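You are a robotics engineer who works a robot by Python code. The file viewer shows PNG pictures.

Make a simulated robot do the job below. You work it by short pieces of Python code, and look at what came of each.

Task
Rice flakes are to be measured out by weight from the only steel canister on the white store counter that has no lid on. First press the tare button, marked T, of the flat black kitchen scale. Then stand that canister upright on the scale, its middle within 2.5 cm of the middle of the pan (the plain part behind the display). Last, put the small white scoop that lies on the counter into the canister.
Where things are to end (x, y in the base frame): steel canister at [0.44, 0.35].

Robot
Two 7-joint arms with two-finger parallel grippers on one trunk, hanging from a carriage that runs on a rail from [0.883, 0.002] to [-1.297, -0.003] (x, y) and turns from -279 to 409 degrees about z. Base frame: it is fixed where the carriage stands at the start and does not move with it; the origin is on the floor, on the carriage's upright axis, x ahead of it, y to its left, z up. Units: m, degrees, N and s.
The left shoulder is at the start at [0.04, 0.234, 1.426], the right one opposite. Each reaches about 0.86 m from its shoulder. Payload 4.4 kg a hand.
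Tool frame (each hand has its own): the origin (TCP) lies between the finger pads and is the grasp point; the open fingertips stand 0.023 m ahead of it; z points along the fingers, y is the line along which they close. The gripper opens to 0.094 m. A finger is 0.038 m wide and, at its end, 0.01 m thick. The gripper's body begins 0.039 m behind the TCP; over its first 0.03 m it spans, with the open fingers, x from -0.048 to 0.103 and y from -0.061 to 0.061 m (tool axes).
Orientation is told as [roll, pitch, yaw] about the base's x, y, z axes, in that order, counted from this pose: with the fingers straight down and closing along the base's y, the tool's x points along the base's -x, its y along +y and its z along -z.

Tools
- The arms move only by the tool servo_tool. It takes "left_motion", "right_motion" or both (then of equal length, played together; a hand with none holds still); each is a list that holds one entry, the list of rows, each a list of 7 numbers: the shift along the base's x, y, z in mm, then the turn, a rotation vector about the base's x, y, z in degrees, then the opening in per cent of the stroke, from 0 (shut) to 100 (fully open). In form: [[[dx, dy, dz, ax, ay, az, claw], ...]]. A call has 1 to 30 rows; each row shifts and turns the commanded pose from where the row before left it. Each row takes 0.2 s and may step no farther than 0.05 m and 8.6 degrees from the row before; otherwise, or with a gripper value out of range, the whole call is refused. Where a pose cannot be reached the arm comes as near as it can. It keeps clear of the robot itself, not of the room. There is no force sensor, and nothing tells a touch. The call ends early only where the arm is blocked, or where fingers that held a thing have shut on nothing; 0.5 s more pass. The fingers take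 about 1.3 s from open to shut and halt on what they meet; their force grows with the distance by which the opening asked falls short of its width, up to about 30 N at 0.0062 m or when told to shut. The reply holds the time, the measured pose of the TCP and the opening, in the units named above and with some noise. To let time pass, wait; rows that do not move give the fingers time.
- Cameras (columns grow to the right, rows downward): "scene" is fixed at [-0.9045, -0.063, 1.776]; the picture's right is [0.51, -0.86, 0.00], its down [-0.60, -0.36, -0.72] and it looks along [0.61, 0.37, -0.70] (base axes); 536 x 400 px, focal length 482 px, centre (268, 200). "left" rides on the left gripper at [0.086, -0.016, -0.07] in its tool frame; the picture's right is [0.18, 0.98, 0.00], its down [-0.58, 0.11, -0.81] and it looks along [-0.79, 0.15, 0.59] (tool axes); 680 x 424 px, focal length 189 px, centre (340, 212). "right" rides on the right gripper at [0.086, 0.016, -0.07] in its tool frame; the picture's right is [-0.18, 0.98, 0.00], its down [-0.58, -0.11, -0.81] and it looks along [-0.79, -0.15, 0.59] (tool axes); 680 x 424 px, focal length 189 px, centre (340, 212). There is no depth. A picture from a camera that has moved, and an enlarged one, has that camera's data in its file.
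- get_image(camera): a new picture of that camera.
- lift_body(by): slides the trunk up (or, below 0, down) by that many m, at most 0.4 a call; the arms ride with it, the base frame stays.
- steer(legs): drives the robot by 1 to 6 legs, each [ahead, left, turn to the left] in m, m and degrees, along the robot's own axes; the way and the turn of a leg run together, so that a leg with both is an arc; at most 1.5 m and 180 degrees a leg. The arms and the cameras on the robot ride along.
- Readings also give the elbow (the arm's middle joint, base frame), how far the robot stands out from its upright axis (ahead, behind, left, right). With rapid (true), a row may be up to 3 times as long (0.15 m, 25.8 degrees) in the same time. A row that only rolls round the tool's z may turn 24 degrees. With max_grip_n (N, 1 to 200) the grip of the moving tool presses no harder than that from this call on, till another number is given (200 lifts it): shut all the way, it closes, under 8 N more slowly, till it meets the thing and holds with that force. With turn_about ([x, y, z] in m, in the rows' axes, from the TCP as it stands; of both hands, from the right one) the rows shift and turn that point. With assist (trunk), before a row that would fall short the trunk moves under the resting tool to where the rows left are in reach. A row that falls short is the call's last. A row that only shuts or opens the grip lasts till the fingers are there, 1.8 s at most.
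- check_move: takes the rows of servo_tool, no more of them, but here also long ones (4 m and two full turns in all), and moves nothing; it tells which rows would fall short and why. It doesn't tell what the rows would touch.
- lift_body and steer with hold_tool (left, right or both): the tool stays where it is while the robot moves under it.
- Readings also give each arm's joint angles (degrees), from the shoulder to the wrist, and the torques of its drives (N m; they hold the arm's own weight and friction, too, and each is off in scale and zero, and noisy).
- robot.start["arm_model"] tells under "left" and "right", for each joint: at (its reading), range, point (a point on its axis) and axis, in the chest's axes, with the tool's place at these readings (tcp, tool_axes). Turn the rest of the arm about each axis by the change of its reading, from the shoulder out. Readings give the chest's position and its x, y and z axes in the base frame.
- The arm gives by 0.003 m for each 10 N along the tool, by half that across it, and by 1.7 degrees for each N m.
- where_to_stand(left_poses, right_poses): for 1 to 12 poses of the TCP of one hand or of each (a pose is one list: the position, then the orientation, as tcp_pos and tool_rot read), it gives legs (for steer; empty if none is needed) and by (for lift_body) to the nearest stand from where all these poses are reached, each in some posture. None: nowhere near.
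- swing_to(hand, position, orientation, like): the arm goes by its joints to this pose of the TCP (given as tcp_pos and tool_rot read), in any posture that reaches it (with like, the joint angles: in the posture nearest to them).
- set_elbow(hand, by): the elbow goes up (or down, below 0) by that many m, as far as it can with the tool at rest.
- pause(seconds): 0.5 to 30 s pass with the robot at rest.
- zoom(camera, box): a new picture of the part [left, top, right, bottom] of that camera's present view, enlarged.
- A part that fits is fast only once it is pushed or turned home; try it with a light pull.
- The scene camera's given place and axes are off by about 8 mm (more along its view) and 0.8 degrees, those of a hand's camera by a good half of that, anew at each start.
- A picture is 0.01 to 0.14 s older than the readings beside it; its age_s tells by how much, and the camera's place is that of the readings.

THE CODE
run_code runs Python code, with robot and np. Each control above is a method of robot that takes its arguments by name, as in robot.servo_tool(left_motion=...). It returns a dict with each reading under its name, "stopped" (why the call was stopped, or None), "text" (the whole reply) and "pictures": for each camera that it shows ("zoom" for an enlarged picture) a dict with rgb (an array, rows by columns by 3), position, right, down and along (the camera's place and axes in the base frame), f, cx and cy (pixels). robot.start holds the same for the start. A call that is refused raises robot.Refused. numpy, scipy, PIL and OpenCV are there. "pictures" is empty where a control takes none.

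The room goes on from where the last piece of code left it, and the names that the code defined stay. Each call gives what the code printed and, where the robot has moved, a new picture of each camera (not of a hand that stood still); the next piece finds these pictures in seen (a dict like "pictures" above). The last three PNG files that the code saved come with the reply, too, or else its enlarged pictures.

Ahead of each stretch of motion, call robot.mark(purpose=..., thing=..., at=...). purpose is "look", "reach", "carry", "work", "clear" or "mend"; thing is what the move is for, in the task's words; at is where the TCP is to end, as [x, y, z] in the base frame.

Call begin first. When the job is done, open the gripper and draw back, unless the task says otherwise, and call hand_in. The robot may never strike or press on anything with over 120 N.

Request:
begin()

```text
The code runs in /workdir/runs/start0.
clock: 0.0
left_tcp_pos: [0.6279, 0.2343, 1.1546]
left_tool_rot: [0.1, 0.0, 0.0]
left_gripper_width: 0.0939
left_joint angles: [105.1, -23.5, 140.3, 74.2, 59.2, 54.1, 145.9]
left_joint torques: [27.59, 0.16, -4.89, 0.38, -0.27, 0.24, -0.04]
left_elbow: [0.3872, 0.1012, 1.4927]
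right_tcp_pos: [0.5381, 0.0292, 1.1874]
right_tool_rot: [-0.1, 0.0, 0.0]
right_gripper_width: 0.0939
right_joint angles: [88.2, 9.7, -100.0, 82.3, -90.5, 79.5, -107.2]
right_joint torques: [21.09, 2.32, 6.23, -2.03, 0.05, -0.28, -0.06]
right_elbow: [0.4124, -0.2643, 1.4074]
trunk travel left (down, up): [-0.563, 0.207]
robot x, y, heading: [-0.0026, 0.0017, 0.2]
stands out: [0.685, 0.094, 0.31, 0.337]
chest position: [0.0003, -0.0002, 1.4262]
chest axes: [[1.0, 0.0, 0.0], [0.0, 1.0, 0.0], [0.0, 0.0, 1.0]]
at 0 s; pictures: scene, right, left
```

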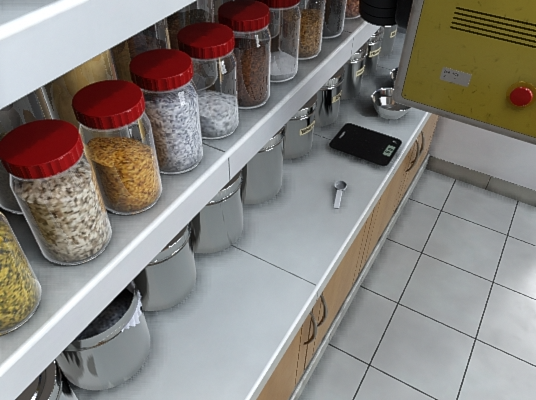

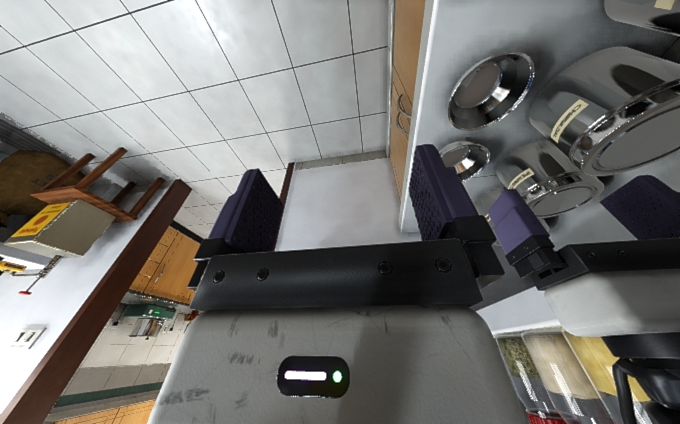

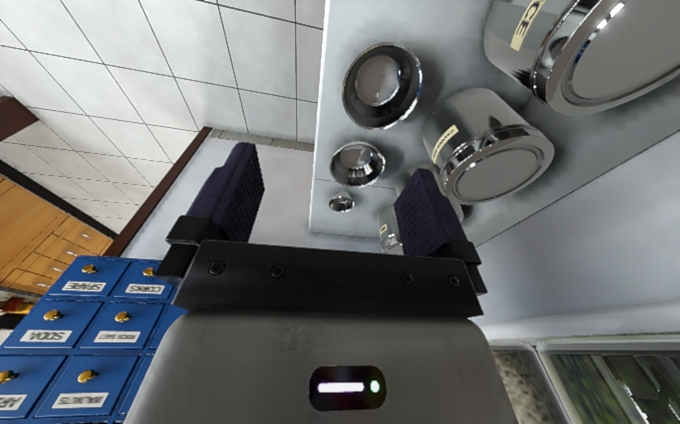

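```python
print(robot.start.keys())
print(robot.start['text'])
for k,p in robot.start['pictures'].items():
    print(k,{a:b for a,b in p.items() if a!='rgb'})
print(robot.start['arm_model'])
z1=robot.zoom(camera='scene',box=[0,230,220,400])
z2=robot.zoom(camera='scene',box=[310,105,430,225])
z3=robot.zoom(camera='scene',box=[170,50,400,270])
```

```text
dict_keys(['stopped', 'text', 'clock', 'left_tcp_pos', 'left_tool_rot', 'left_gripper_width', 'left_joint angles', 'left_joint torques', 'left_elbow', 'right_tcp_pos', 'right_tool_rot', 'right_gripper_width', 'right_joint angles', 'right_joint torques', 'right_elbow', 'trunk travel left (down, up)', 'robot x, y, heading', 'stands out', 'chest position', 'chest axes', 'pictures', 'arm_model'])
clock: 0.0
left_tcp_pos: [0.6279, 0.2343, 1.1546]
left_tool_rot: [0.1, 0.0, 0.0]
left_gripper_width: 0.0939
left_joint angles: [105.1, -23.5, 140.3, 74.2, 59.2, 54.1, 145.9]
left_joint torques: [27.59, 0.16, -4.89, 0.38, -0.27, 0.24, -0.04]
left_elbow: [0.3872, 0.1012, 1.4927]
right_tcp_pos: [0.5381, 0.0292, 1.1874]
right_tool_rot: [-0.1, 0.0, 0.0]
right_gripper_width: 0.0939
right_joint angles: [88.2, 9.7, -100.0, 82.3, -90.5, 79.5, -107.2]
right_joint torques: [21.09, 2.32, 6.23, -2.03, 0.05, -0.28, -0.06]
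right_elbow: [0.4124, -0.2643, 1.4074]
trunk travel left (down, up): [-0.563, 0.207]
robot x, y, heading: [-0.0026, 0.0017, 0.2]
stands out: [0.685, 0.094, 0.31, 0.337]
chest position: [0.0003, -0.0002, 1.4262]
chest axes: [[1.0, 0.0, 0.0], [0.0, 1.0, 0.0], [0.0, 0.0, 1.0]]
scene {'position': array([-0.9045, -0.063 ,  1.776 ]), 'right': array([ 0.5118, -0.8591,  0.    ]), 'down': array([-0.5999, -0.3574, -0.7158]), 'along': array([ 0.615 ,  0.3664, -0.6983]), 'f': 482.2, 'cx': 268.0, 'cy': 200.0, 'age_s': 0.125}
right {'position': array([0.4528, 0.0462, 1.2554]), 'right': array([1.842e-01, 9.829e-01, 8.000e-04]), 'down': array([ 0.5816, -0.1096,  0.8061]), 'along': array([ 0.7924, -0.1479, -0.5918]), 'f': 188.7, 'cx': 340.0, 'cy': 212.0, 'age_s': 0.026}
left {'position': array([0.5399, 0.2185, 1.2238]), 'right': array([-0.1832,  0.9831,  0.0014]), 'down': array([0.5812, 0.1071, 0.8067]), 'along': array([ 0.793 ,  0.1486, -0.5909]), 'f': 188.7, 'cx': 340.0, 'cy': 212.0, 'age_s': 0.033}
{'left': {'at': [105.13, -23.49, 140.32, 74.16, 59.25, 54.14, 145.87], 'range': [[-66.0, 170.0], [-23.0, 147.0], [-147.0, 147.0], [2.0, 144.0], [-164.0, 164.0], [-115.0, 115.0], [-172.0, 172.0]], 'point': [[0.04, 0.1614, 0.0], [0.04, 0.2344, 0.0], [0.1395, 0.1896, 0.0269], [0.3855, 0.1034, 0.0685], [0.4783, 0.1337, 0.0205], [0.6268, 0.2343, -0.1091], [0.6269, 0.2343, -0.1641]], 'axis': [[0.0, -1.0, 0.0], [-0.261, 0.0, 0.9653], [-0.8853, 0.3986, -0.2394], [0.1295, 0.7059, 0.6964], [-0.6712, -0.4545, 0.5856], [-0.561, 0.8278, -0.0005], [-0.0006, 0.0002, 1.0]], 'slides': [False, False, False, False, False, False, False], 'tcp': [0.6269, 0.2343, -0.2711], 'tool_axes': [[-1.0, 0.0001, -0.0006], [0.0001, 1.0, -0.0002], [0.0006, -0.0002, -1.0]]}, 'right': {'at': [88.18, 9.71, -99.99, 82.35, -90.45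, 79.55, -107.16], 'range': [[-66.0, 170.0], [-23.0, 147.0], [-147.0, 147.0], [2.0, 144.0], [-164.0, 164.0], [-115.0, 115.0], [-172.0, 172.0]], 'point': [[0.04, -0.1614, 0.0], [0.04, -0.2343, 0.0], [0.1507, -0.2533, -0.0035], [0.414, -0.2672, -0.0173], [0.4741, -0.1786, -0.0364], [0.5383, 0.0294, -0.0766], [0.5383, 0.0294, -0.1316]], 'axis': [[0.0, -1.0, 0.0], [-0.0318, 0.0, -0.9995], [0.9852, -0.1687, -0.0314], [0.0606, 0.171, 0.9834], [0.2903, 0.9396, -0.1813], [-0.9555, 0.2951, -0.0005], [0.0005, 0.0, -1.0]], 'slides': [False, False, False, False, False, False, False], 'tcp': [0.5384, 0.0294, -0.2386], 'tool_axes': [[-1.0, 0.0001, -0.0005], [0.0001, 1.0, 0.0], [0.0005, 0.0, -1.0]]}}
at 0 s; pictures: 002_zoom.png, 003_zoom.png, 004_zoom.png
```

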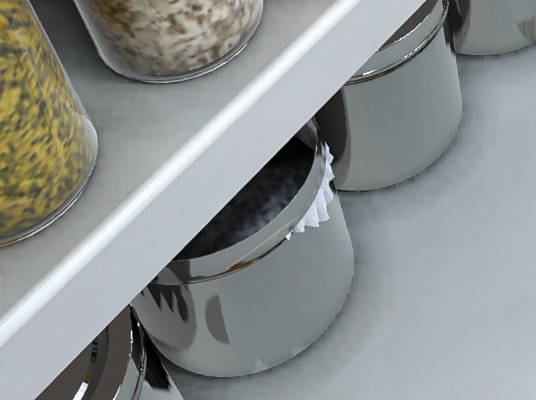

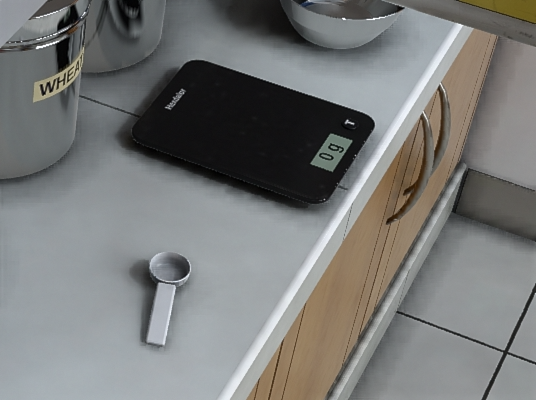

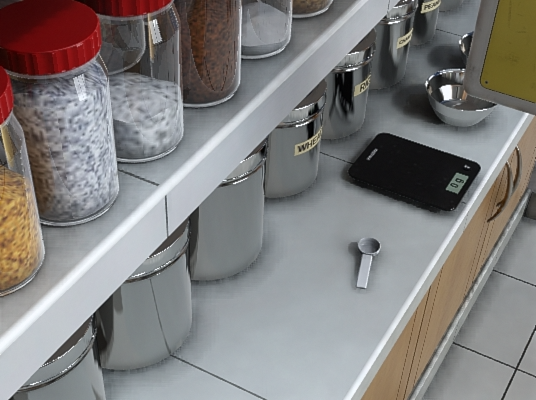

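```python
from PIL import Image, ImageDraw
import cv2
np.set_printoptions(precision=4,suppress=True)
def ray(p,u,v):
    d=np.array(p['along'])+(u-p['cx'])/p['f']*np.array(p['right'])+(v-p['cy'])/p['f']*np.array(p['down'])
    return np.array(p['position']),d/np.linalg.norm(d)
def onz(p,u,v,z):
    o,d=ray(p,u,v); return o+d*(z-o[2])/d[2]
def proj(p,X):
    X=np.atleast_2d(X)-np.array(p['position']); a=X@np.array(p['along'])
    return np.stack([p['cx']+p['f']*(X@np.array(p['right']))/a,p['cy']+p['f']*(X@np.array(p['down']))/a],1)
def tri(*obs):
    A=np.zeros((3,3));b=np.zeros(3);R=[]
    for p,u,v in obs:
        o,d=ray(p,u,v);M=np.eye(3)-np.outer(d,d);A+=M;b+=M@o;R.append((o,M))
    X=np.linalg.solve(A,b);return X,[float(np.linalg.norm(M@(X-o))) for o,M in R]
S=robot.start['pictures']['scene'];L0=robot.start['pictures']['left'];R0=robot.start['pictures']['right']
Z1=z1['pictures']['zoom'];Z2=z2['pictures']['zoom'];Z3=z3['pictures']['zoom']
print({a:b for a,b in Z2.items() if a!='rgb'})
for z in [0.8,0.85,0.88,0.9,0.92,0.95]:
    print(z,onz(Z2,235,120,z),onz(Z2,349,124,z),onz(Z2,170,268,z),onz(Z1,250,280,z))
print(tri((L0,378,80),(R0,480,85)))
print(tri((L0,382,86),(R0,491,91),(S,391,100)))
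print(tri((L0,310,234),(R0,400,231)))
a=robot.zoom(camera='left',box=[280,0,620,250])
b=robot.zoom(camera='right',box=[380,0,680,250])
c=robot.zoom(camera='scene',box=[350,20,460,130])
```

```text
{'position': array([-0.9045, -0.063 ,  1.776 ]), 'right': array([ 0.5118, -0.8591,  0.    ]), 'down': array([-0.5999, -0.3574, -0.7158]), 'along': array([ 0.615 ,  0.3664, -0.6983]), 'f': 1607.4, 'cx': -72.0, 'cy': 316.7, 'age_s': 0.125}
0.8 [0.3519 0.3302 0.8   ] [0.4037 0.2306 0.8   ] [0.12   0.2946 0.8   ] [-0.6307  0.5146  0.8   ]
0.85 [0.2875 0.3101 0.85  ] [0.3367 0.2155 0.85  ] [0.0675 0.2763 0.85  ] [-0.6447  0.485   0.85  ]
0.88 [0.2489 0.298  0.88  ] [0.2965 0.2065 0.88  ] [0.036  0.2653 0.88  ] [-0.6531  0.4672  0.88  ]
0.9 [0.2232 0.2899 0.9   ] [0.2697 0.2005 0.9   ] [0.015  0.2579 0.9   ] [-0.6588  0.4554  0.9   ]
0.92 [0.1974 0.2819 0.92  ] [0.2429 0.1945 0.92  ] [-0.006   0.2506  0.92  ] [-0.6644  0.4436  0.92  ]
0.95 [0.1588 0.2698 0.95  ] [0.2027 0.1855 0.95  ] [-0.0375  0.2396  0.95  ] [-0.6728  0.4258  0.95  ]
(array([0.6766, 0.3222, 0.779 ]), [0.002213861878204095, 0.002213861878204259])
(array([0.6886, 0.3424, 0.7754]), [0.007071542669159723, 0.011328480291466114, 0.005394660722577448])
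(array([1.5069, 0.2236, 0.6738]), [0.008621443315157207, 0.008621443315157419])
at 0 s; pictures: 005_zoom.png, 006_zoom.png, 007_zoom.png
```

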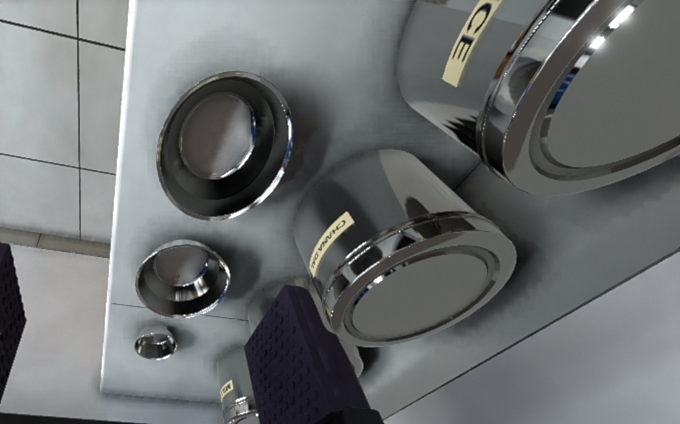

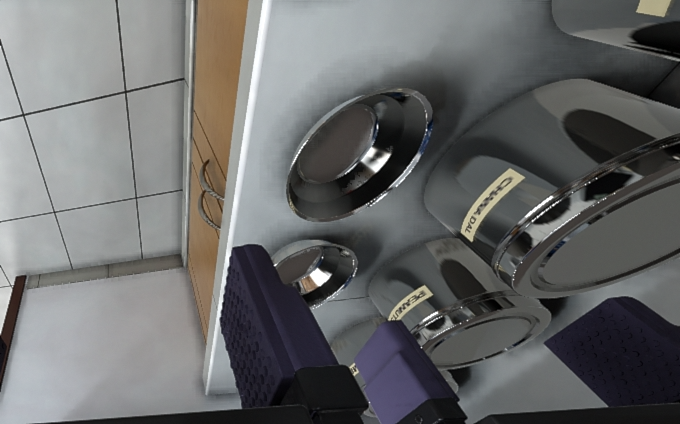

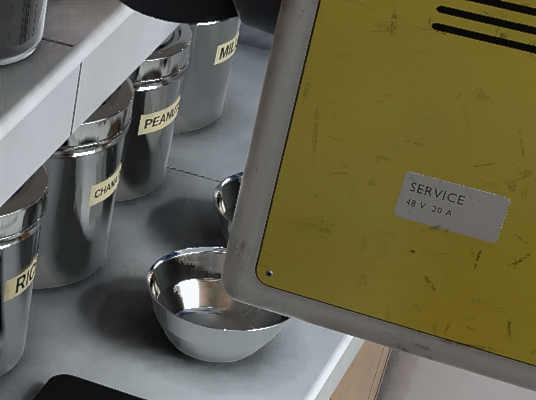

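```python
A=a['pictures']['zoom'];B=b['pictures']['zoom'];C=c['pictures']['zoom']
print('corner',tri((A,101,391),(B,206,394)))
print('bowl bottom',tri((A,215,136),(B,337,145)))
print('label chana end',tri((A,347,212),(B,508,169)),tri((A,355,222),(B,526,178)))
for z in [0.70,0.72,0.74,0.76,0.78]:
    print(z,'edge L',onz(A,130,10,z),onz(A,102,380,z),'edge R',onz(B,266,5,z),onz(B,208,380,z))
    print('   scene edge',onz(Z2,470,30,z),onz(Z2,228,395,z),onz(S,251,398,z))
    print('   seam L',onz(A,112,303,z),onz(A,245,319,z),'R',onz(B,365,298,z),'S',onz(C,170,168,z),onz(C,218,180,z))
    print('   seams S',onz(Z2,82,97,z),onz(Z2,345,188,z),onz(S,233,246,z),onz(S,316,285,z))
im=Image.fromarray(S['rgb']).resize((1608,1200),Image.LANCZOS);im.save('s.png')
```

```text
corner (array([1.4455, 0.216 , 0.702 ]), [0.004425518786356459, 0.004425518786356471])
bowl bottom (array([0.6787, 0.3199, 0.7748]), [0.002145980121092988, 0.002145980121093114])
label chana end (array([0.7031, 0.4828, 0.8542]), [0.0046086523742086315, 0.004608652374208558]) (array([0.6995, 0.4789, 0.883 ]), [0.004524428463953408, 0.004524428463953134])
0.7 edge L [0.601  0.2042 0.7   ] [1.374  0.2161 0.7   ] edge R [0.5432 0.2231 0.7   ] [1.3675 0.2172 0.7   ]
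   scene edge [0.7823 0.2019 0.7   ] [0.0954 0.2139 0.7   ] [-0.5243  0.208   0.7   ]
   seam L [1.0496 0.2203 0.7   ] [1.0441 0.5333 0.7   ] R [1.0713 0.5496 0.7   ] S [1.0297 0.5173 0.7   ] [1.032  0.4563 0.7   ]
   seams S [0.4323 0.5336 0.7   ] [0.4314 0.226  0.7   ] [-0.1737  0.491   0.7   ] [-0.1734  0.2213  0.7   ]
0.72 edge L [0.5986 0.2047 0.72  ] [1.3422 0.2162 0.72  ] edge R [0.54   0.2167 0.72  ] [1.3346 0.211  0.72  ]
   scene edge [0.751  0.1969 0.72  ] [0.0768 0.2087 0.72  ] [-0.5313  0.203   0.72  ]
   seam L [1.0301 0.2202 0.72  ] [1.0248 0.5213 0.72  ] R [1.049  0.5315 0.72  ] S [0.9937 0.5065 0.72  ] [0.996  0.4466 0.72  ]
   seams S [0.4075 0.5225 0.72  ] [0.4066 0.2206 0.72  ] [-0.1873  0.4807  0.72  ] [-0.187   0.2161  0.72  ]
0.74 edge L [0.5963 0.2053 0.74  ] [1.3103 0.2163 0.74  ] edge R [0.5367 0.2104 0.74  ] [1.3017 0.2049 0.74  ]
   scene edge [0.7196 0.192  0.74  ] [0.0582 0.2036 0.74  ] [-0.5384  0.198   0.74  ]
   seam L [1.0106 0.2202 0.74  ] [1.0056 0.5092 0.74  ] R [1.0267 0.5134 0.74  ] S [0.9578 0.4957 0.74  ] [0.96  0.437 0.74 ]
   seams S [0.3826 0.5114 0.74  ] [0.3817 0.2152 0.74  ] [-0.2009  0.4704  0.74  ] [-0.2006  0.2108  0.74  ]
0.76 edge L [0.594  0.2058 0.76  ] [1.2785 0.2164 0.76  ] edge R [0.5335 0.204  0.76  ] [1.2687 0.1987 0.76  ]
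   scene edge [0.6883 0.1871 0.76  ] [0.0396 0.1984 0.76  ] [-0.5455  0.1929  0.76  ]
   seam L [0.9912 0.2201 0.76  ] [0.9863 0.4972 0.76  ] R [1.0045 0.4953 0.76  ] S [0.9218 0.4849 0.76  ] [0.924  0.4273 0.76  ]
   seams S [0.3578 0.5003 0.76  ] [0.3569 0.2099 0.76  ] [-0.2145  0.4601  0.76  ] [-0.2142  0.2055  0.76  ]
0.78 edge L [0.5916 0.2064 0.78  ] [1.2466 0.2165 0.78  ] edge R [0.5302 0.1976 0.78  ] [1.2358 0.1926 0.78  ]
   scene edge [0.6569 0.1822 0.78  ] [0.021  0.1933 0.78  ] [-0.5525  0.1879  0.78  ]
   seam L [0.9717 0.22   0.78  ] [0.9671 0.4852 0.78  ] R [0.9822 0.4771 0.78  ] S [0.8859 0.4741 0.78  ] [0.888  0.4177 0.78  ]
   seams S [0.3329 0.4893 0.78  ] [0.3321 0.2045 0.78  ] [-0.2281  0.4498  0.78  ] [-0.2278  0.2002  0.78  ]
at 0 s; pictures: s.png
```

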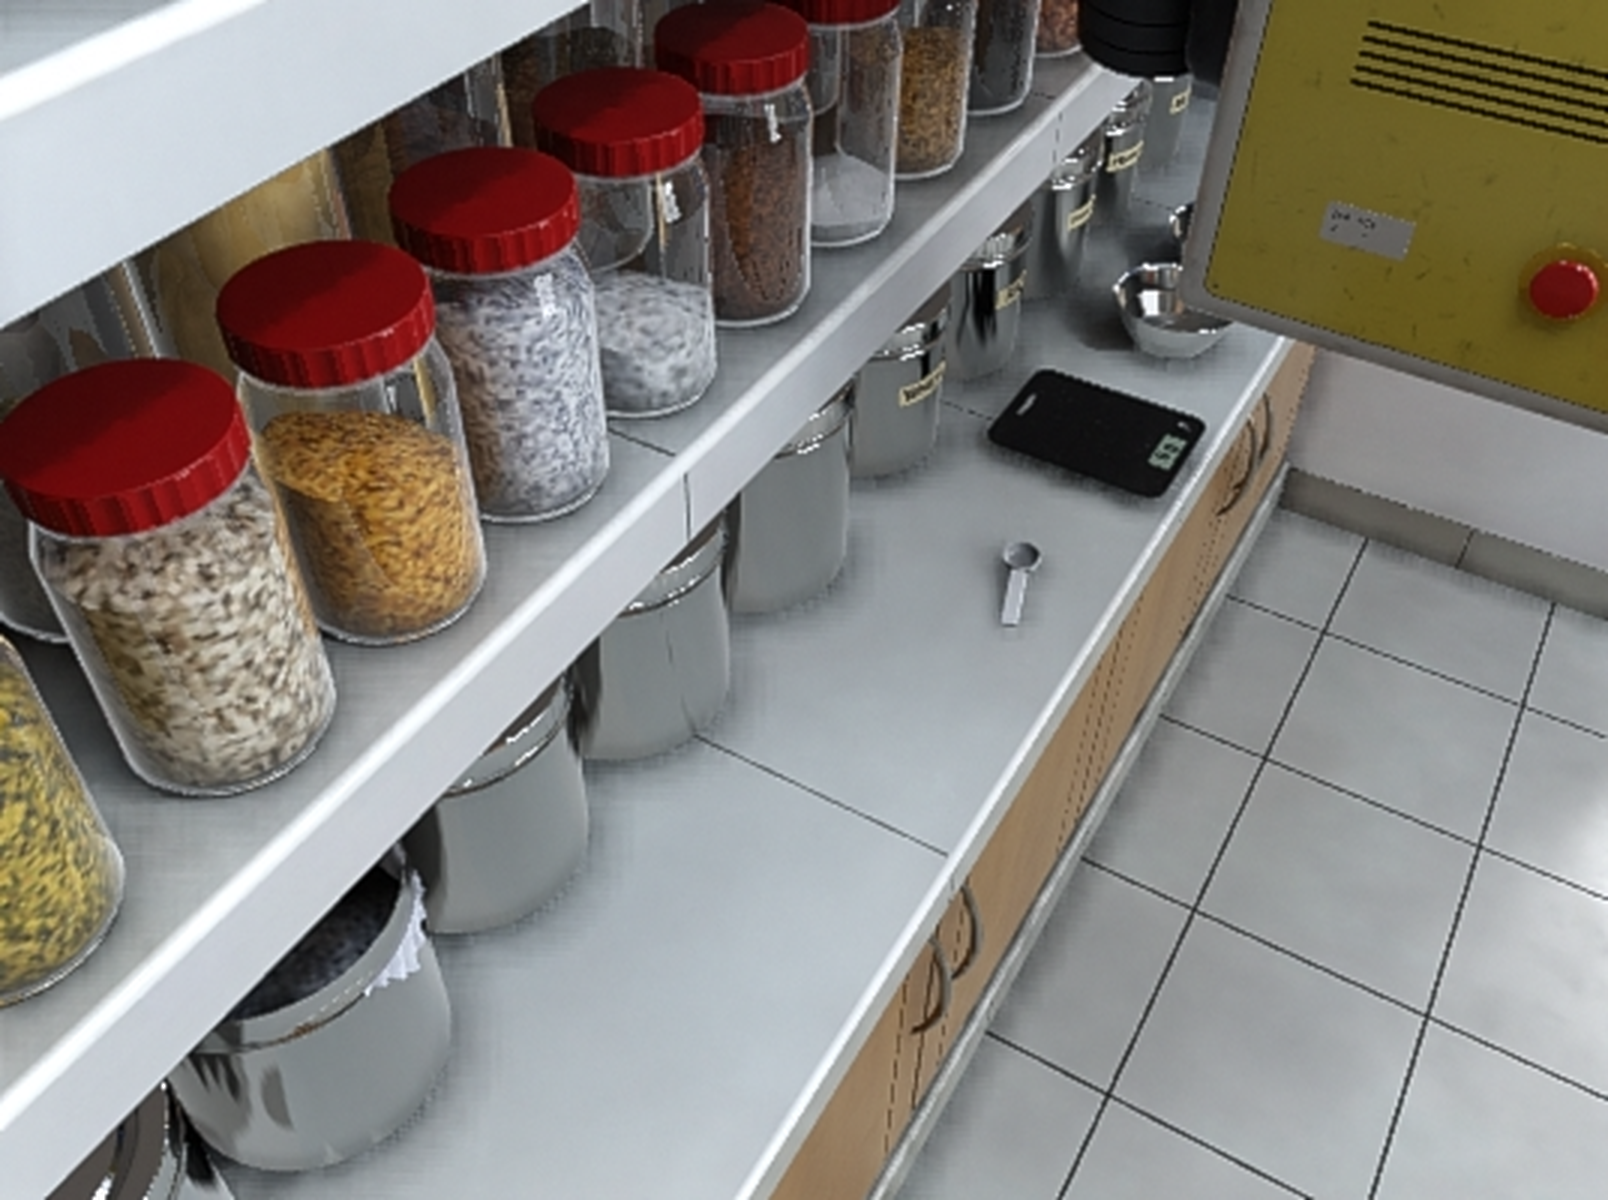

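```python
def onx(p,u,v,x):
    o,d=ray(p,u,v); return o+d*(x-o[0])/d[0]
def ony(p,u,v,y):
    o,d=ray(p,u,v); return o+d*(y-o[1])/d[1]
print('shelf seam top',onx(Z3,166,196,-0.18),'bottom',onx(Z3,168,234,-0.18),onx(Z3,158,184,-0.18),onx(Z3,120,169,-0.18))
print('shelf seam2',onx(C,80,64,0.42),onx(C,73,138,0.42),onx(C,75,46,0.42))
d=robot.zoom(camera='scene',box=[40,270,170,400]);D=d['pictures']['zoom']
Image.fromarray(D['rgb']).resize((D['rgb'].shape[1]*2,D['rgb'].shape[0]*2),Image.LANCZOS).save('d.png')
e=robot.zoom(camera='scene',box=[322,112,412,178]);E=e['pictures']['zoom']
Image.fromarray(E['rgb']).resize((E['rgb'].shape[1]*2,E['rgb'].shape[0]*2),Image.LANCZOS).save('e.png')
f=robot.zoom(camera='scene',box=[300,165,380,225]);F=f['pictures']['zoom']
Image.fromarray(F['rgb']).resize((F['rgb'].shape[1]*2,F['rgb'].shape[0]*2),Image.LANCZOS).save('f.png')
```

```text
shelf seam top [-0.18    0.4779  1.0403] bottom [-0.18    0.4792  0.9725] [-0.18    0.4895  1.0557] [-0.18    0.551   1.0562]
shelf seam2 [0.42   0.4256 1.1087] [0.42   0.4232 1.0425] [0.42   0.4319 1.1228]
at 0 s; pictures: d.png, e.png, f.png
```

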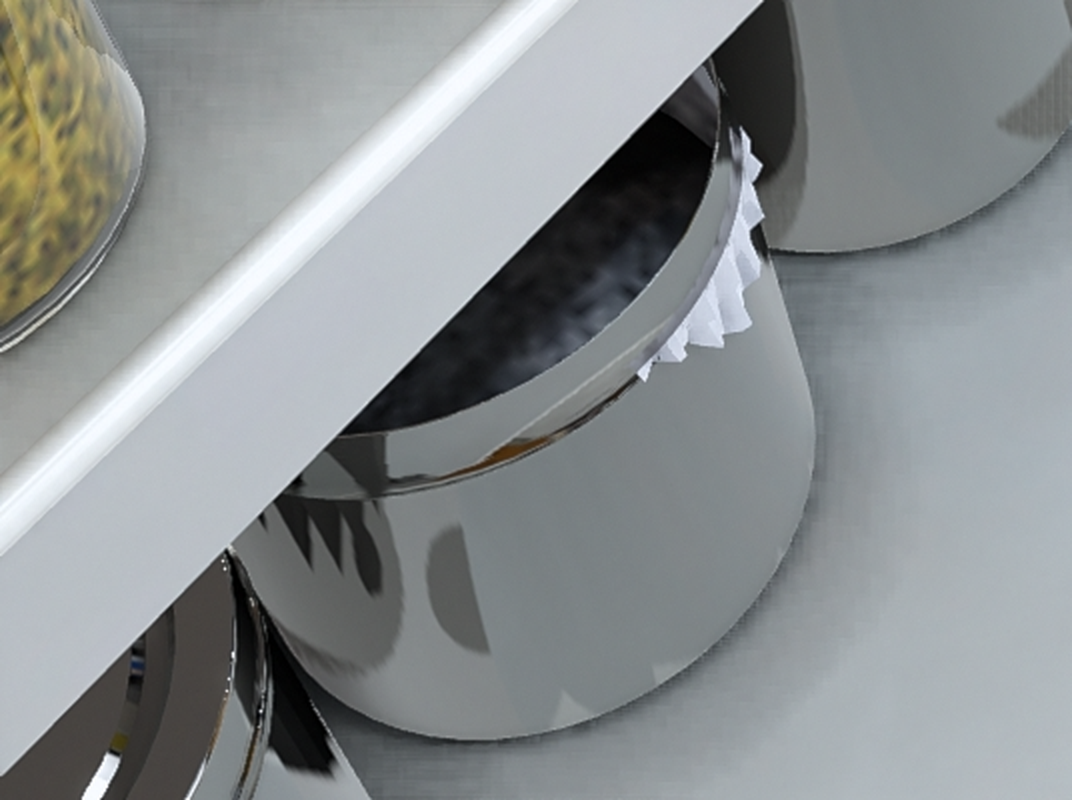

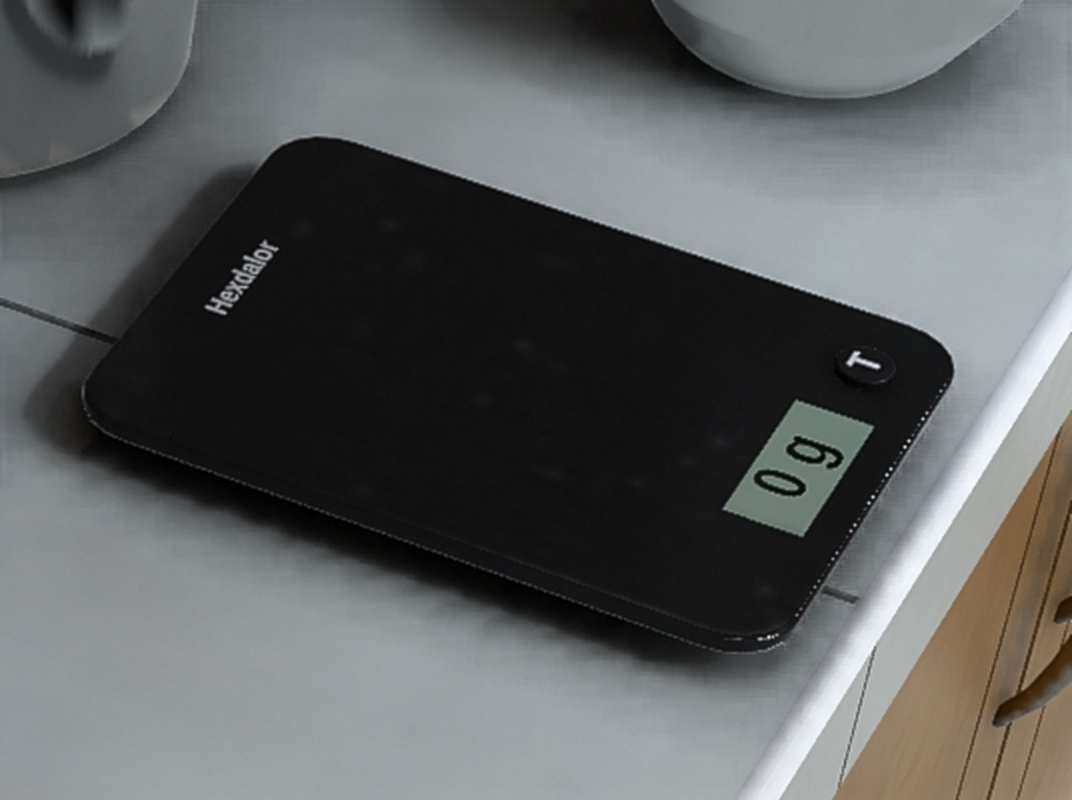

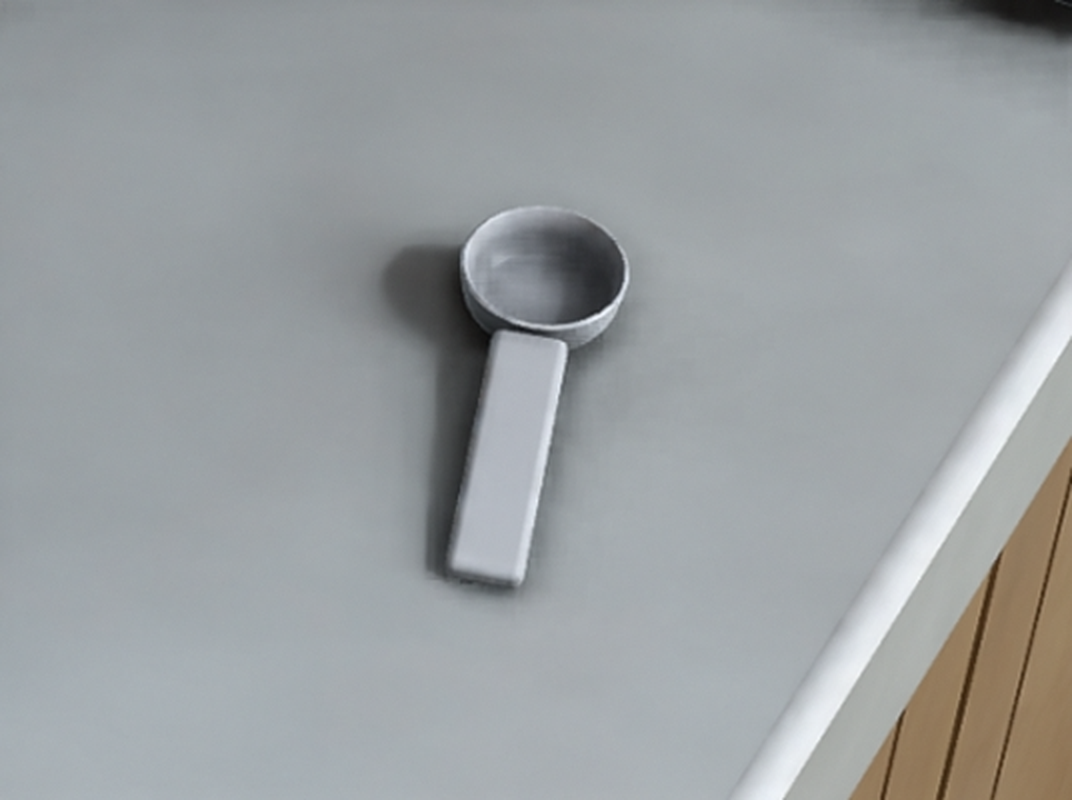

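```python
def save(p,name,k=2):
    Image.fromarray(p['rgb']).resize((int(p['rgb'].shape[1]*k),int(p['rgb'].shape[0]*k)),Image.LANCZOS).save(name)
def zm(cam,box,name,k=2):
    p=robot.zoom(camera=cam,box=box)['pictures']['zoom'];save(p,name,k);return p
G=zm('left',[400,120,680,424],'g.png')
H=zm('right',[440,230,680,424],'h.png')
print(G['rgb'].shape,H['rgb'].shape)
from scipy.optimize import least_squares
def fitc(P):
    P=np.array(P)[:,:2];A_=np.c_[2*P,np.ones(len(P))];s=np.linalg.lstsq(A_,(P**2).sum(1),rcond=None)[0]
    r=np.sqrt(s[2]+s[0]**2+s[1]**2);return s[:2],r,np.linalg.norm(P-s[:2],axis=1)-r
bot=[(330,692),(400,729),(480,740),(560,728),(640,696),(720,637),(780,560),(812,470)]
top=[(345,435),(400,430),(470,409),(540,375),(610,323),(670,255),(705,190),(719,120),(712,65)]
print(fitc([onz(D,u/2,v/2,0.712) for u,v in bot]))
for z in [0.84,0.86,0.88,0.9,0.92]:print(z,fitc([onz(D,u/2,v/2,z) for u,v in top]))
```

```text
(424, 680, 3) (424, 680, 3)
(array([-0.6036,  0.5688]), np.float64(0.1040630974335337), array([-0.    ,  0.    ,  0.0001, -0.0001,  0.0001, -0.    , -0.    ,
        0.    ]))
0.84 (array([-0.5703,  0.6285]), np.float64(0.11333221625682591), array([-0.0005,  0.0005,  0.0002,  0.0001, -0.0003, -0.0003,  0.0001,
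        0.0001, -0.    ]))
0.86 (array([-0.5775,  0.6137]), np.float64(0.11091058770432767), array([-0.0005,  0.0004,  0.0002,  0.0001, -0.0002, -0.0003,  0.0001,
        0.0001, -0.    ]))
0.88 (array([-0.5846,  0.599 ]), np.float64(0.108488959151831), array([-0.0004,  0.0004,  0.0002,  0.0001, -0.0002, -0.0003,  0.0001,
        0.0001, -0.    ]))
0.9 (array([-0.5917,  0.5842]), np.float64(0.1060673305993342), array([-0.0004,  0.0004,  0.0002,  0.0001, -0.0002, -0.0003,  0.0001,
        0.0001, -0.    ]))
0.92 (array([-0.5989,  0.5694]), np.float64(0.10364570204684287), array([-0.0004,  0.0004,  0.0002,  0.0001, -0.0002, -0.0003,  0.0001,
        0.0001, -0.    ]))
at 0 s; pictures: g.png, h.png
```

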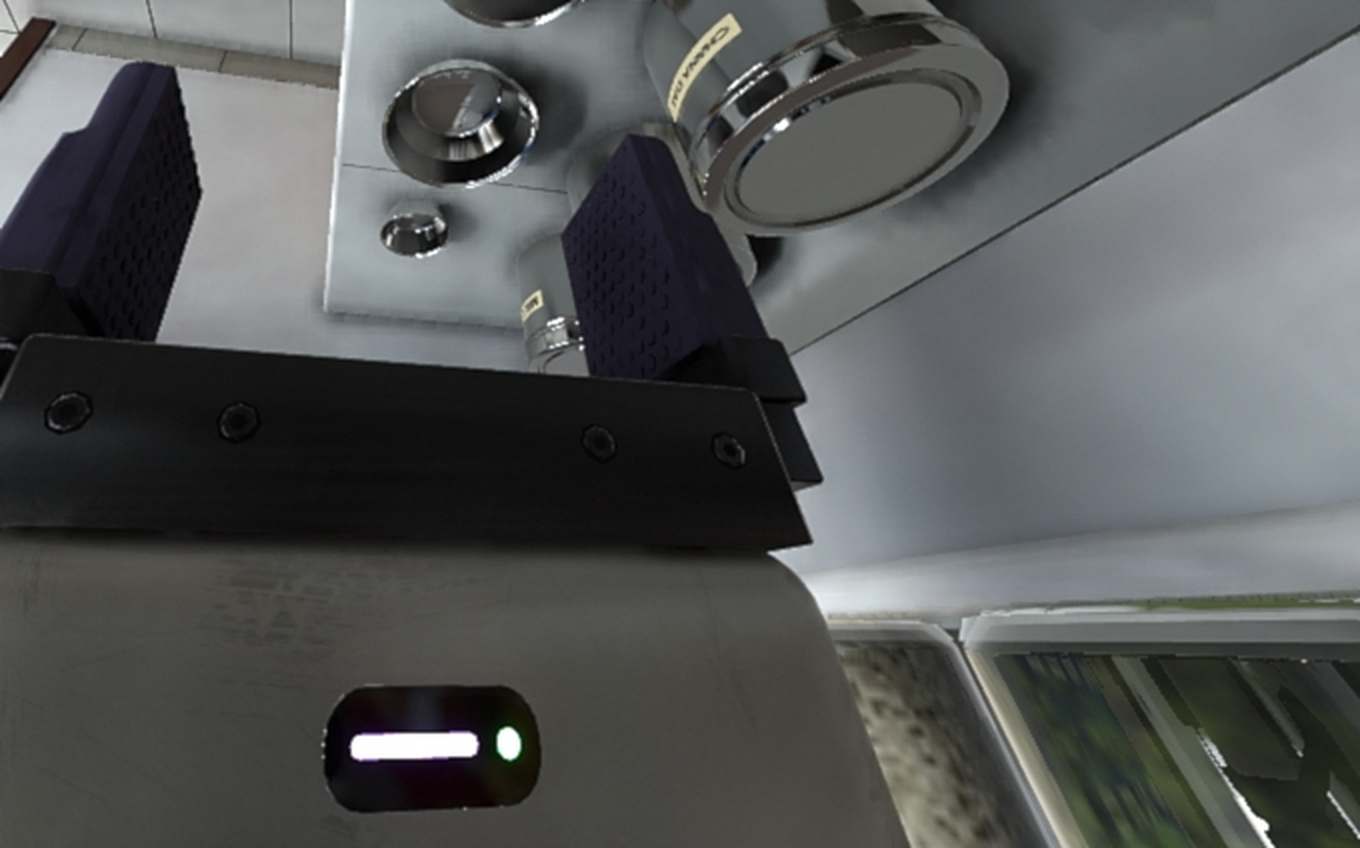

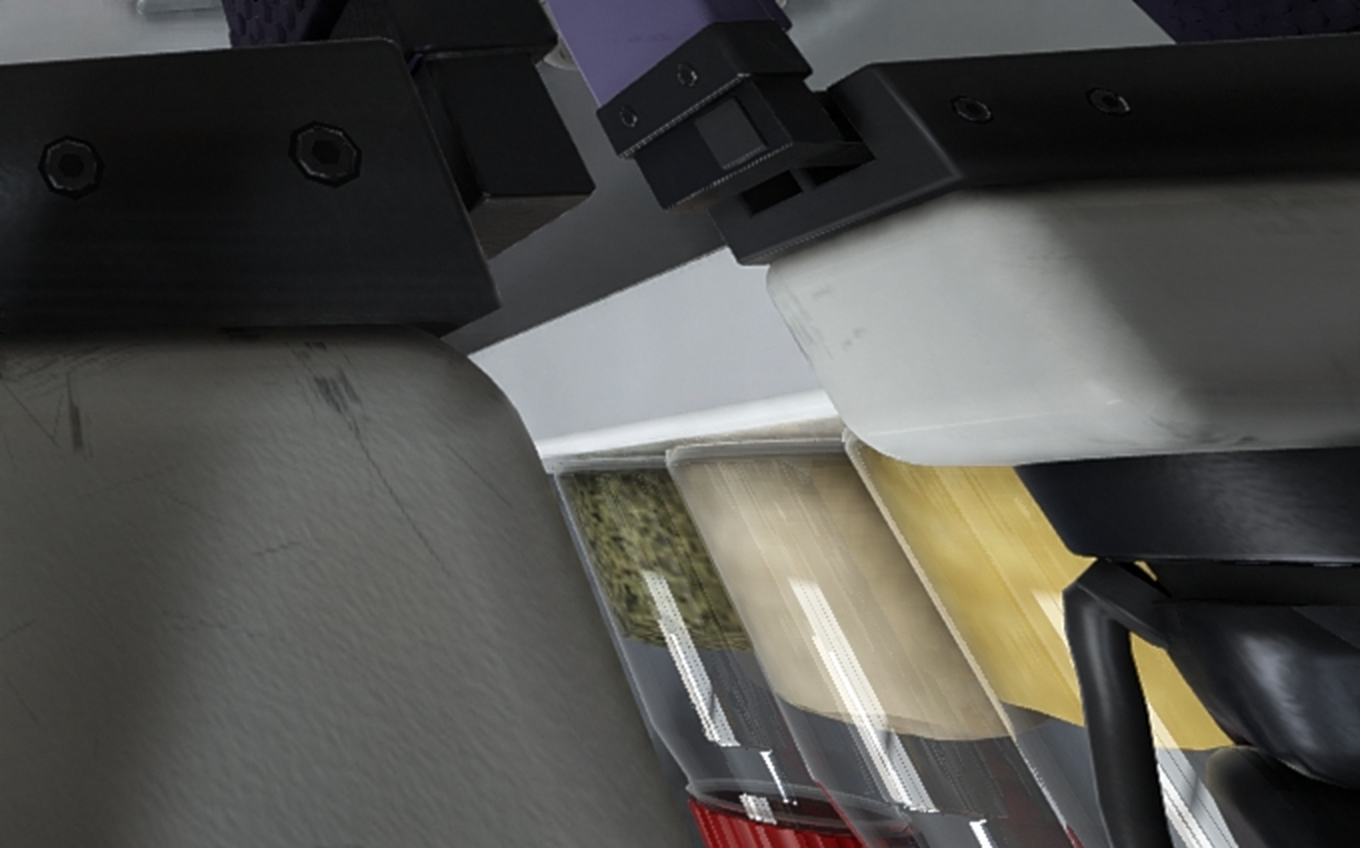

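```python
for y in [0.33,0.35,0.37,0.39,0.41]:
    print(y,'bottom: S',ony(Z3,168,234,y)[2].round(3),ony(C,73,138,y)[2].round(3),ony(D,250,135,y)[2].round(3),'R',ony(H,236,177,y)[2].round(3),ony(H,362,124,y)[2].round(3),'L',ony(G,397,177,y)[2].round(3),ony(G,679,13,y)[2].round(3),
      '| top: S',ony(Z3,163,189,y)[2].round(3),'R',ony(H,400,204,y)[2].round(3),'L',ony(G,670,265,y)[2].round(3))
for y in [0.35,0.37,0.39]:
    print('upper shelf',ony(S,0,108,y),ony(S,195,1,y),ony(S,0,35,y))
for z in [0.72,0.73,0.74]:
    print(z,'T',onz(E,865/2,362/2,z+0.003),'corners',[onz(E,u/2,v/2,z)[:2] for u,v in [(303,124),(972,337),(770,655),(62,410)]],'disp',[onz(E,u/2,v/2,z)[:2] for u,v in [(797,401),(874,427),(804,537),(723,509)]])
print('scoop',onz(F,545/2,267/2,0.735),onz(F,462/2,267/2,0.735),onz(F,629/2,270/2,0.735),onz(F,531/2,337/2,0.73),onz(F,485/2,577/2,0.72),onz(F,448/2,570/2,0.72),onz(F,524/2,580/2,0.72))
for nm,pts in dict(n1=[(430,930),(480,931),(540,905),(580,860),(590,820)],n2=[(590,757),(640,760),(690,738),(725,700),(730,670)],n3=[(735,612),(780,610),(825,590),(848,550)],wheat=[(855,477),(890,475),(920,460),(937,430)],rice=[(950,380),(985,376),(1010,360),(1020,340)]).items():
    print(nm,fitc([onz(S,u/3,v/3,0.712) for u,v in pts])[:2])
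```

```text
0.33 bottom: S 1.194 1.183 1.191 R 1.161 1.162 L 1.168 1.168 | top: S 1.253 R 1.219 L 1.214
0.35 bottom: S 1.164 1.153 1.161 R 1.155 1.155 L 1.158 1.158 | top: S 1.226 R 1.216 L 1.212
0.37 bottom: S 1.134 1.123 1.132 R 1.148 1.148 L 1.148 1.147 | top: S 1.199 R 1.213 L 1.211
0.39 bottom: S 1.105 1.093 1.102 R 1.141 1.142 L 1.138 1.137 | top: S 1.173 R 1.211 L 1.209
0.41 bottom: S 1.075 1.062 1.072 R 1.135 1.135 L 1.128 1.127 | top: S 1.146 R 1.208 L 1.207
upper shelf [-0.703   0.35    1.5216] [-0.401   0.35    1.5176] [-0.6755  0.35    1.5822]
upper shelf [-0.6932  0.37    1.5093] [-0.3766  0.37    1.5051] [-0.6644  0.37    1.5728]
upper shelf [-0.6835  0.39    1.497 ] [-0.3522  0.39    1.4926] [-0.6533  0.39    1.5634]
0.72 T [0.5097 0.2535 0.723 ] corners [array([0.5402, 0.4499]), array([0.542, 0.231]), array([0.3702, 0.23  ]), array([0.3691, 0.4515])] disp [array([0.4852, 0.2652]), array([0.485 , 0.2411]), array([0.4254, 0.2406]), array([0.4256, 0.2655])]
0.73 T [0.4962 0.2505 0.733 ] corners [array([0.5265, 0.4451]), array([0.5283, 0.2282]), array([0.3581, 0.2272]), array([0.3571, 0.4467])] disp [array([0.472 , 0.2621]), array([0.4718, 0.2382]), array([0.4128, 0.2377]), array([0.413 , 0.2624])]
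0.74 T [0.4828 0.2475 0.743 ] corners [array([0.5129, 0.4402]), array([0.5146, 0.2254]), array([0.3461, 0.2245]), array([0.345 , 0.4418])] disp [array([0.4589, 0.259 ]), array([0.4587, 0.2354]), array([0.4002, 0.2348]), array([0.4004, 0.2593])]
scoop [0.1899 0.3189 0.735 ] [0.1797 0.336  0.735 ] [0.1992 0.3012 0.735 ] [0.1709 0.3133 0.73  ] [0.1017 0.2919 0.72  ] [0.0994 0.3002 0.72  ] [0.1054 0.2837 0.72  ]
n1 (array([-0.3793,  0.5979]), np.float64(0.10459295862865348))
n2 (array([-0.1558,  0.5896]), np.float64(0.10357096534046198))
n3 (array([0.0763, 0.5851]), np.float64(0.10294894605212841))
wheat (array([0.3196, 0.5878]), np.float64(0.09153217142106934))
rice (array([0.5456, 0.5877]), np.float64(0.09540030411404872))
at 0 s; pictures: none, as the robot has not moved
```

```python
I=zm('scene',[100,265,180,335],'i.png')
J=zm('scene',[110,190,260,320],'j.png')
K=zm('scene',[0,320,107,400],'k.png')
def oncyl(p,u,v,c,r):
    o,d=ray(p,u,v);q=o[:2]-np.array(c);A_=d[:2]@d[:2];B_=2*q@d[:2];C_=q@q-r*r;disc=B_*B_-4*A_*C_
    if disc<0:return None
    return [o+d*t for t in [(-B_-disc**.5)/2/A_,(-B_+disc**.5)/2/A_]]
print('fill',oncyl(D,330,55,(-0.6036,0.5688),0.103),oncyl(D,354,71,(-0.6036,0.5688),0.103))
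print('rim',oncyl(D,270,187.5,(-0.6036,0.5688),0.104),'bead',oncyl(D,270,220,(-0.6036,0.5688),0.106))
```

```text
fill [array([-0.562 ,  0.4746,  0.9744]), array([-0.5006,  0.5709,  0.8307])] [array([-0.5403,  0.4875,  0.9201]), array([-0.504 ,  0.5424,  0.8347])]
rim [array([-0.6373,  0.4704,  0.9235]), array([-0.545 ,  0.6547,  0.629 ])] bead [array([-0.6457,  0.4715,  0.8944]), array([-0.5534,  0.6622,  0.58  ])]
at 0 s; pictures: i.png, j.png, k.png
```

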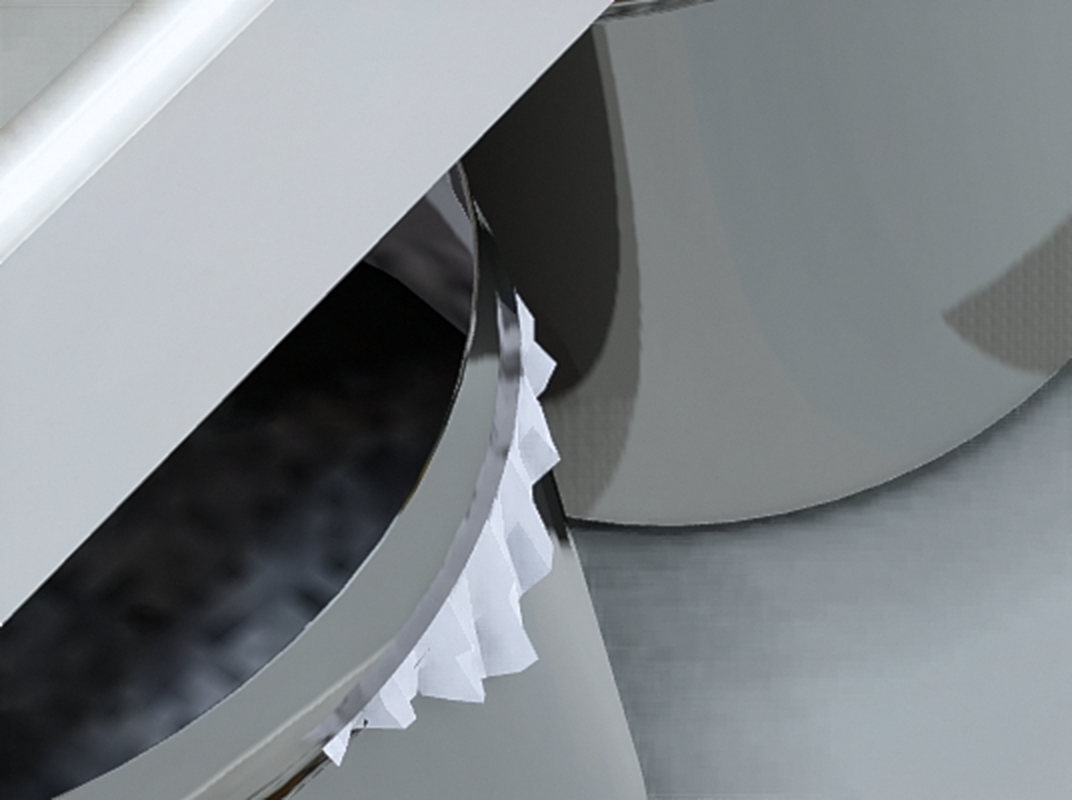

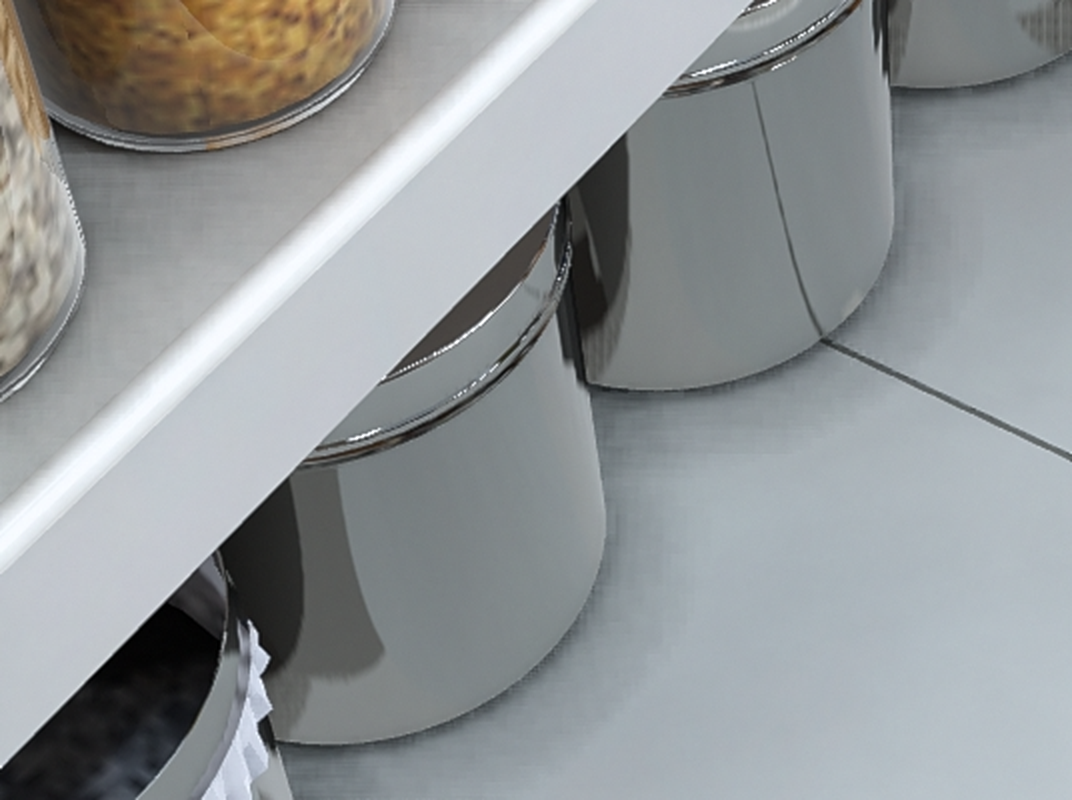

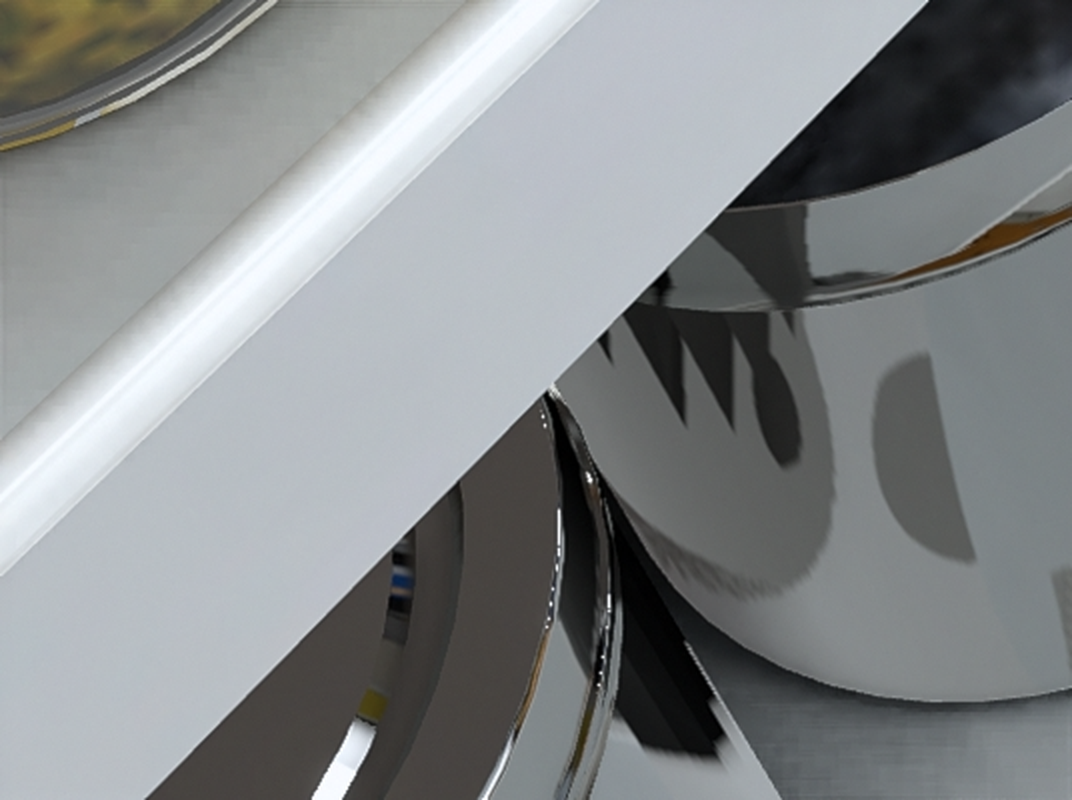

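```python
print(fitc([onz(J,u/2,v/2,0.712) for u,v in [(290,742),(360,742),(430,728),(500,693),(560,640),(595,585),(606,535)]]))
print('n1 top',[oncyl(J,u/2,v/2,(-0.379,0.597),0.106)[0] for u,v in [(400,374),(470,331),(520,283)]])
for z in [0.92,0.94,0.96]:print('n0',z,fitc([onz(K,u/2,v/2,z) for u,v in [(545,405),(557,470),(560,540),(551,620),(527,705),(487,795)]])[:2])
from scipy.spatial.transform import Rotation as Rot
AM=robot.start['arm_model']
R00=np.diag([-1.,1,-1])
def rpy2R(r):return Rot.from_euler('xyz',r,degrees=True).as_matrix()@R00
def R2rpy(R):return Rot.from_matrix(R@R00.T).as_euler('xyz',degrees=True)
def fk(h,q):
    m=AM[h];R=np.eye(3);t=np.zeros(3);pts=[];axs=[]
    for i in range(7):
        p=np.array(m['point'][i]);ax=np.array(m['axis'][i]);ax=ax/np.linalg.norm(ax)
        pts.append(R@p+t);axs.append(R@ax)
        Ri=Rot.from_rotvec(ax*np.radians(q[i]-m['at'][i])).as_matrix()
        t=t+R@(p-Ri@p);R=R@Ri
    return R@np.array(m['tcp'])+t,R@np.array(m['tool_axes']).T,np.array(pts),np.array(axs)
for h in ['left','right']:
    print(h,fk(h,[0]*7))
print(robot.check_move(left_motion=[[[-125,16,-300,0,0,0,0],[0,0,-100,0,0,0,0]]])['text'])
```

```text
(array([-0.3798,  0.5964]), np.float64(0.10369727093315766), array([ 0.0002, -0.0004,  0.0003, -0.0001, -0.0001,  0.0004, -0.0002]))
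n1 top [array([-0.4235,  0.5008,  0.9308]), array([-0.3937,  0.492 ,  0.9303]), array([-0.3639,  0.4921,  0.9284])]
n0 0.92 (array([-0.8256,  0.561 ]), np.float64(0.10610789564511947))
n0 0.94 (array([-0.8275,  0.5464]), np.float64(0.1036287392047997))
n0 0.96 (array([-0.8293,  0.5318]), np.float64(0.10114958276448119))
left (array([ 0.0398,  0.2345, -0.862 ]), array([[-1.,  0., -0.],
       [ 0.,  1.,  0.],
       [ 0.,  0., -1.]]), array([[ 0.04  ,  0.1614,  0.    ],
       [ 0.04  ,  0.2344,  0.    ],
       [ 0.04  ,  0.2344, -0.1124],
       [ 0.0712,  0.2344, -0.3745],
       [ 0.0399,  0.2344, -0.4787],
       [ 0.0399,  0.2344, -0.7   ],
       [ 0.0399,  0.2344, -0.755 ]]), array([[ 0.    , -1.    ,  0.    ],
       [ 1.    ,  0.    , -0.    ],
       [-0.    ,  0.    ,  1.    ],
       [ 0.0001, -1.    ,  0.    ],
       [-0.0001, -0.    ,  1.    ],
       [ 0.    , -1.    , -0.    ],
       [ 0.    , -0.    ,  1.    ]]))
right (array([ 0.04  , -0.2345, -0.8621]), array([[-1.    , -0.    , -0.0002],
       [-0.    ,  1.    , -0.0001],
       [ 0.0002, -0.0001, -1.    ]]), array([[ 0.04  , -0.1614,  0.    ],
       [ 0.04  , -0.2343,  0.    ],
       [ 0.04  , -0.2343, -0.1124],
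       [ 0.0712, -0.2344, -0.3745],
       [ 0.0399, -0.2344, -0.4787],
       [ 0.04  , -0.2345, -0.7001],
       [ 0.04  , -0.2345, -0.7551]]), array([[ 0.    , -1.    ,  0.    ],
       [-1.    ,  0.    ,  0.    ],
       [-0.0001, -0.    , -1.    ],
       [ 0.    , -1.    ,  0.0001],
       [-0.0002, -0.    , -1.    ],
       [ 0.0001, -1.    ,  0.    ],
       [-0.0002, -0.0001, -1.    ]]))
every row is in reach
at 0 s; pictures: scene
```

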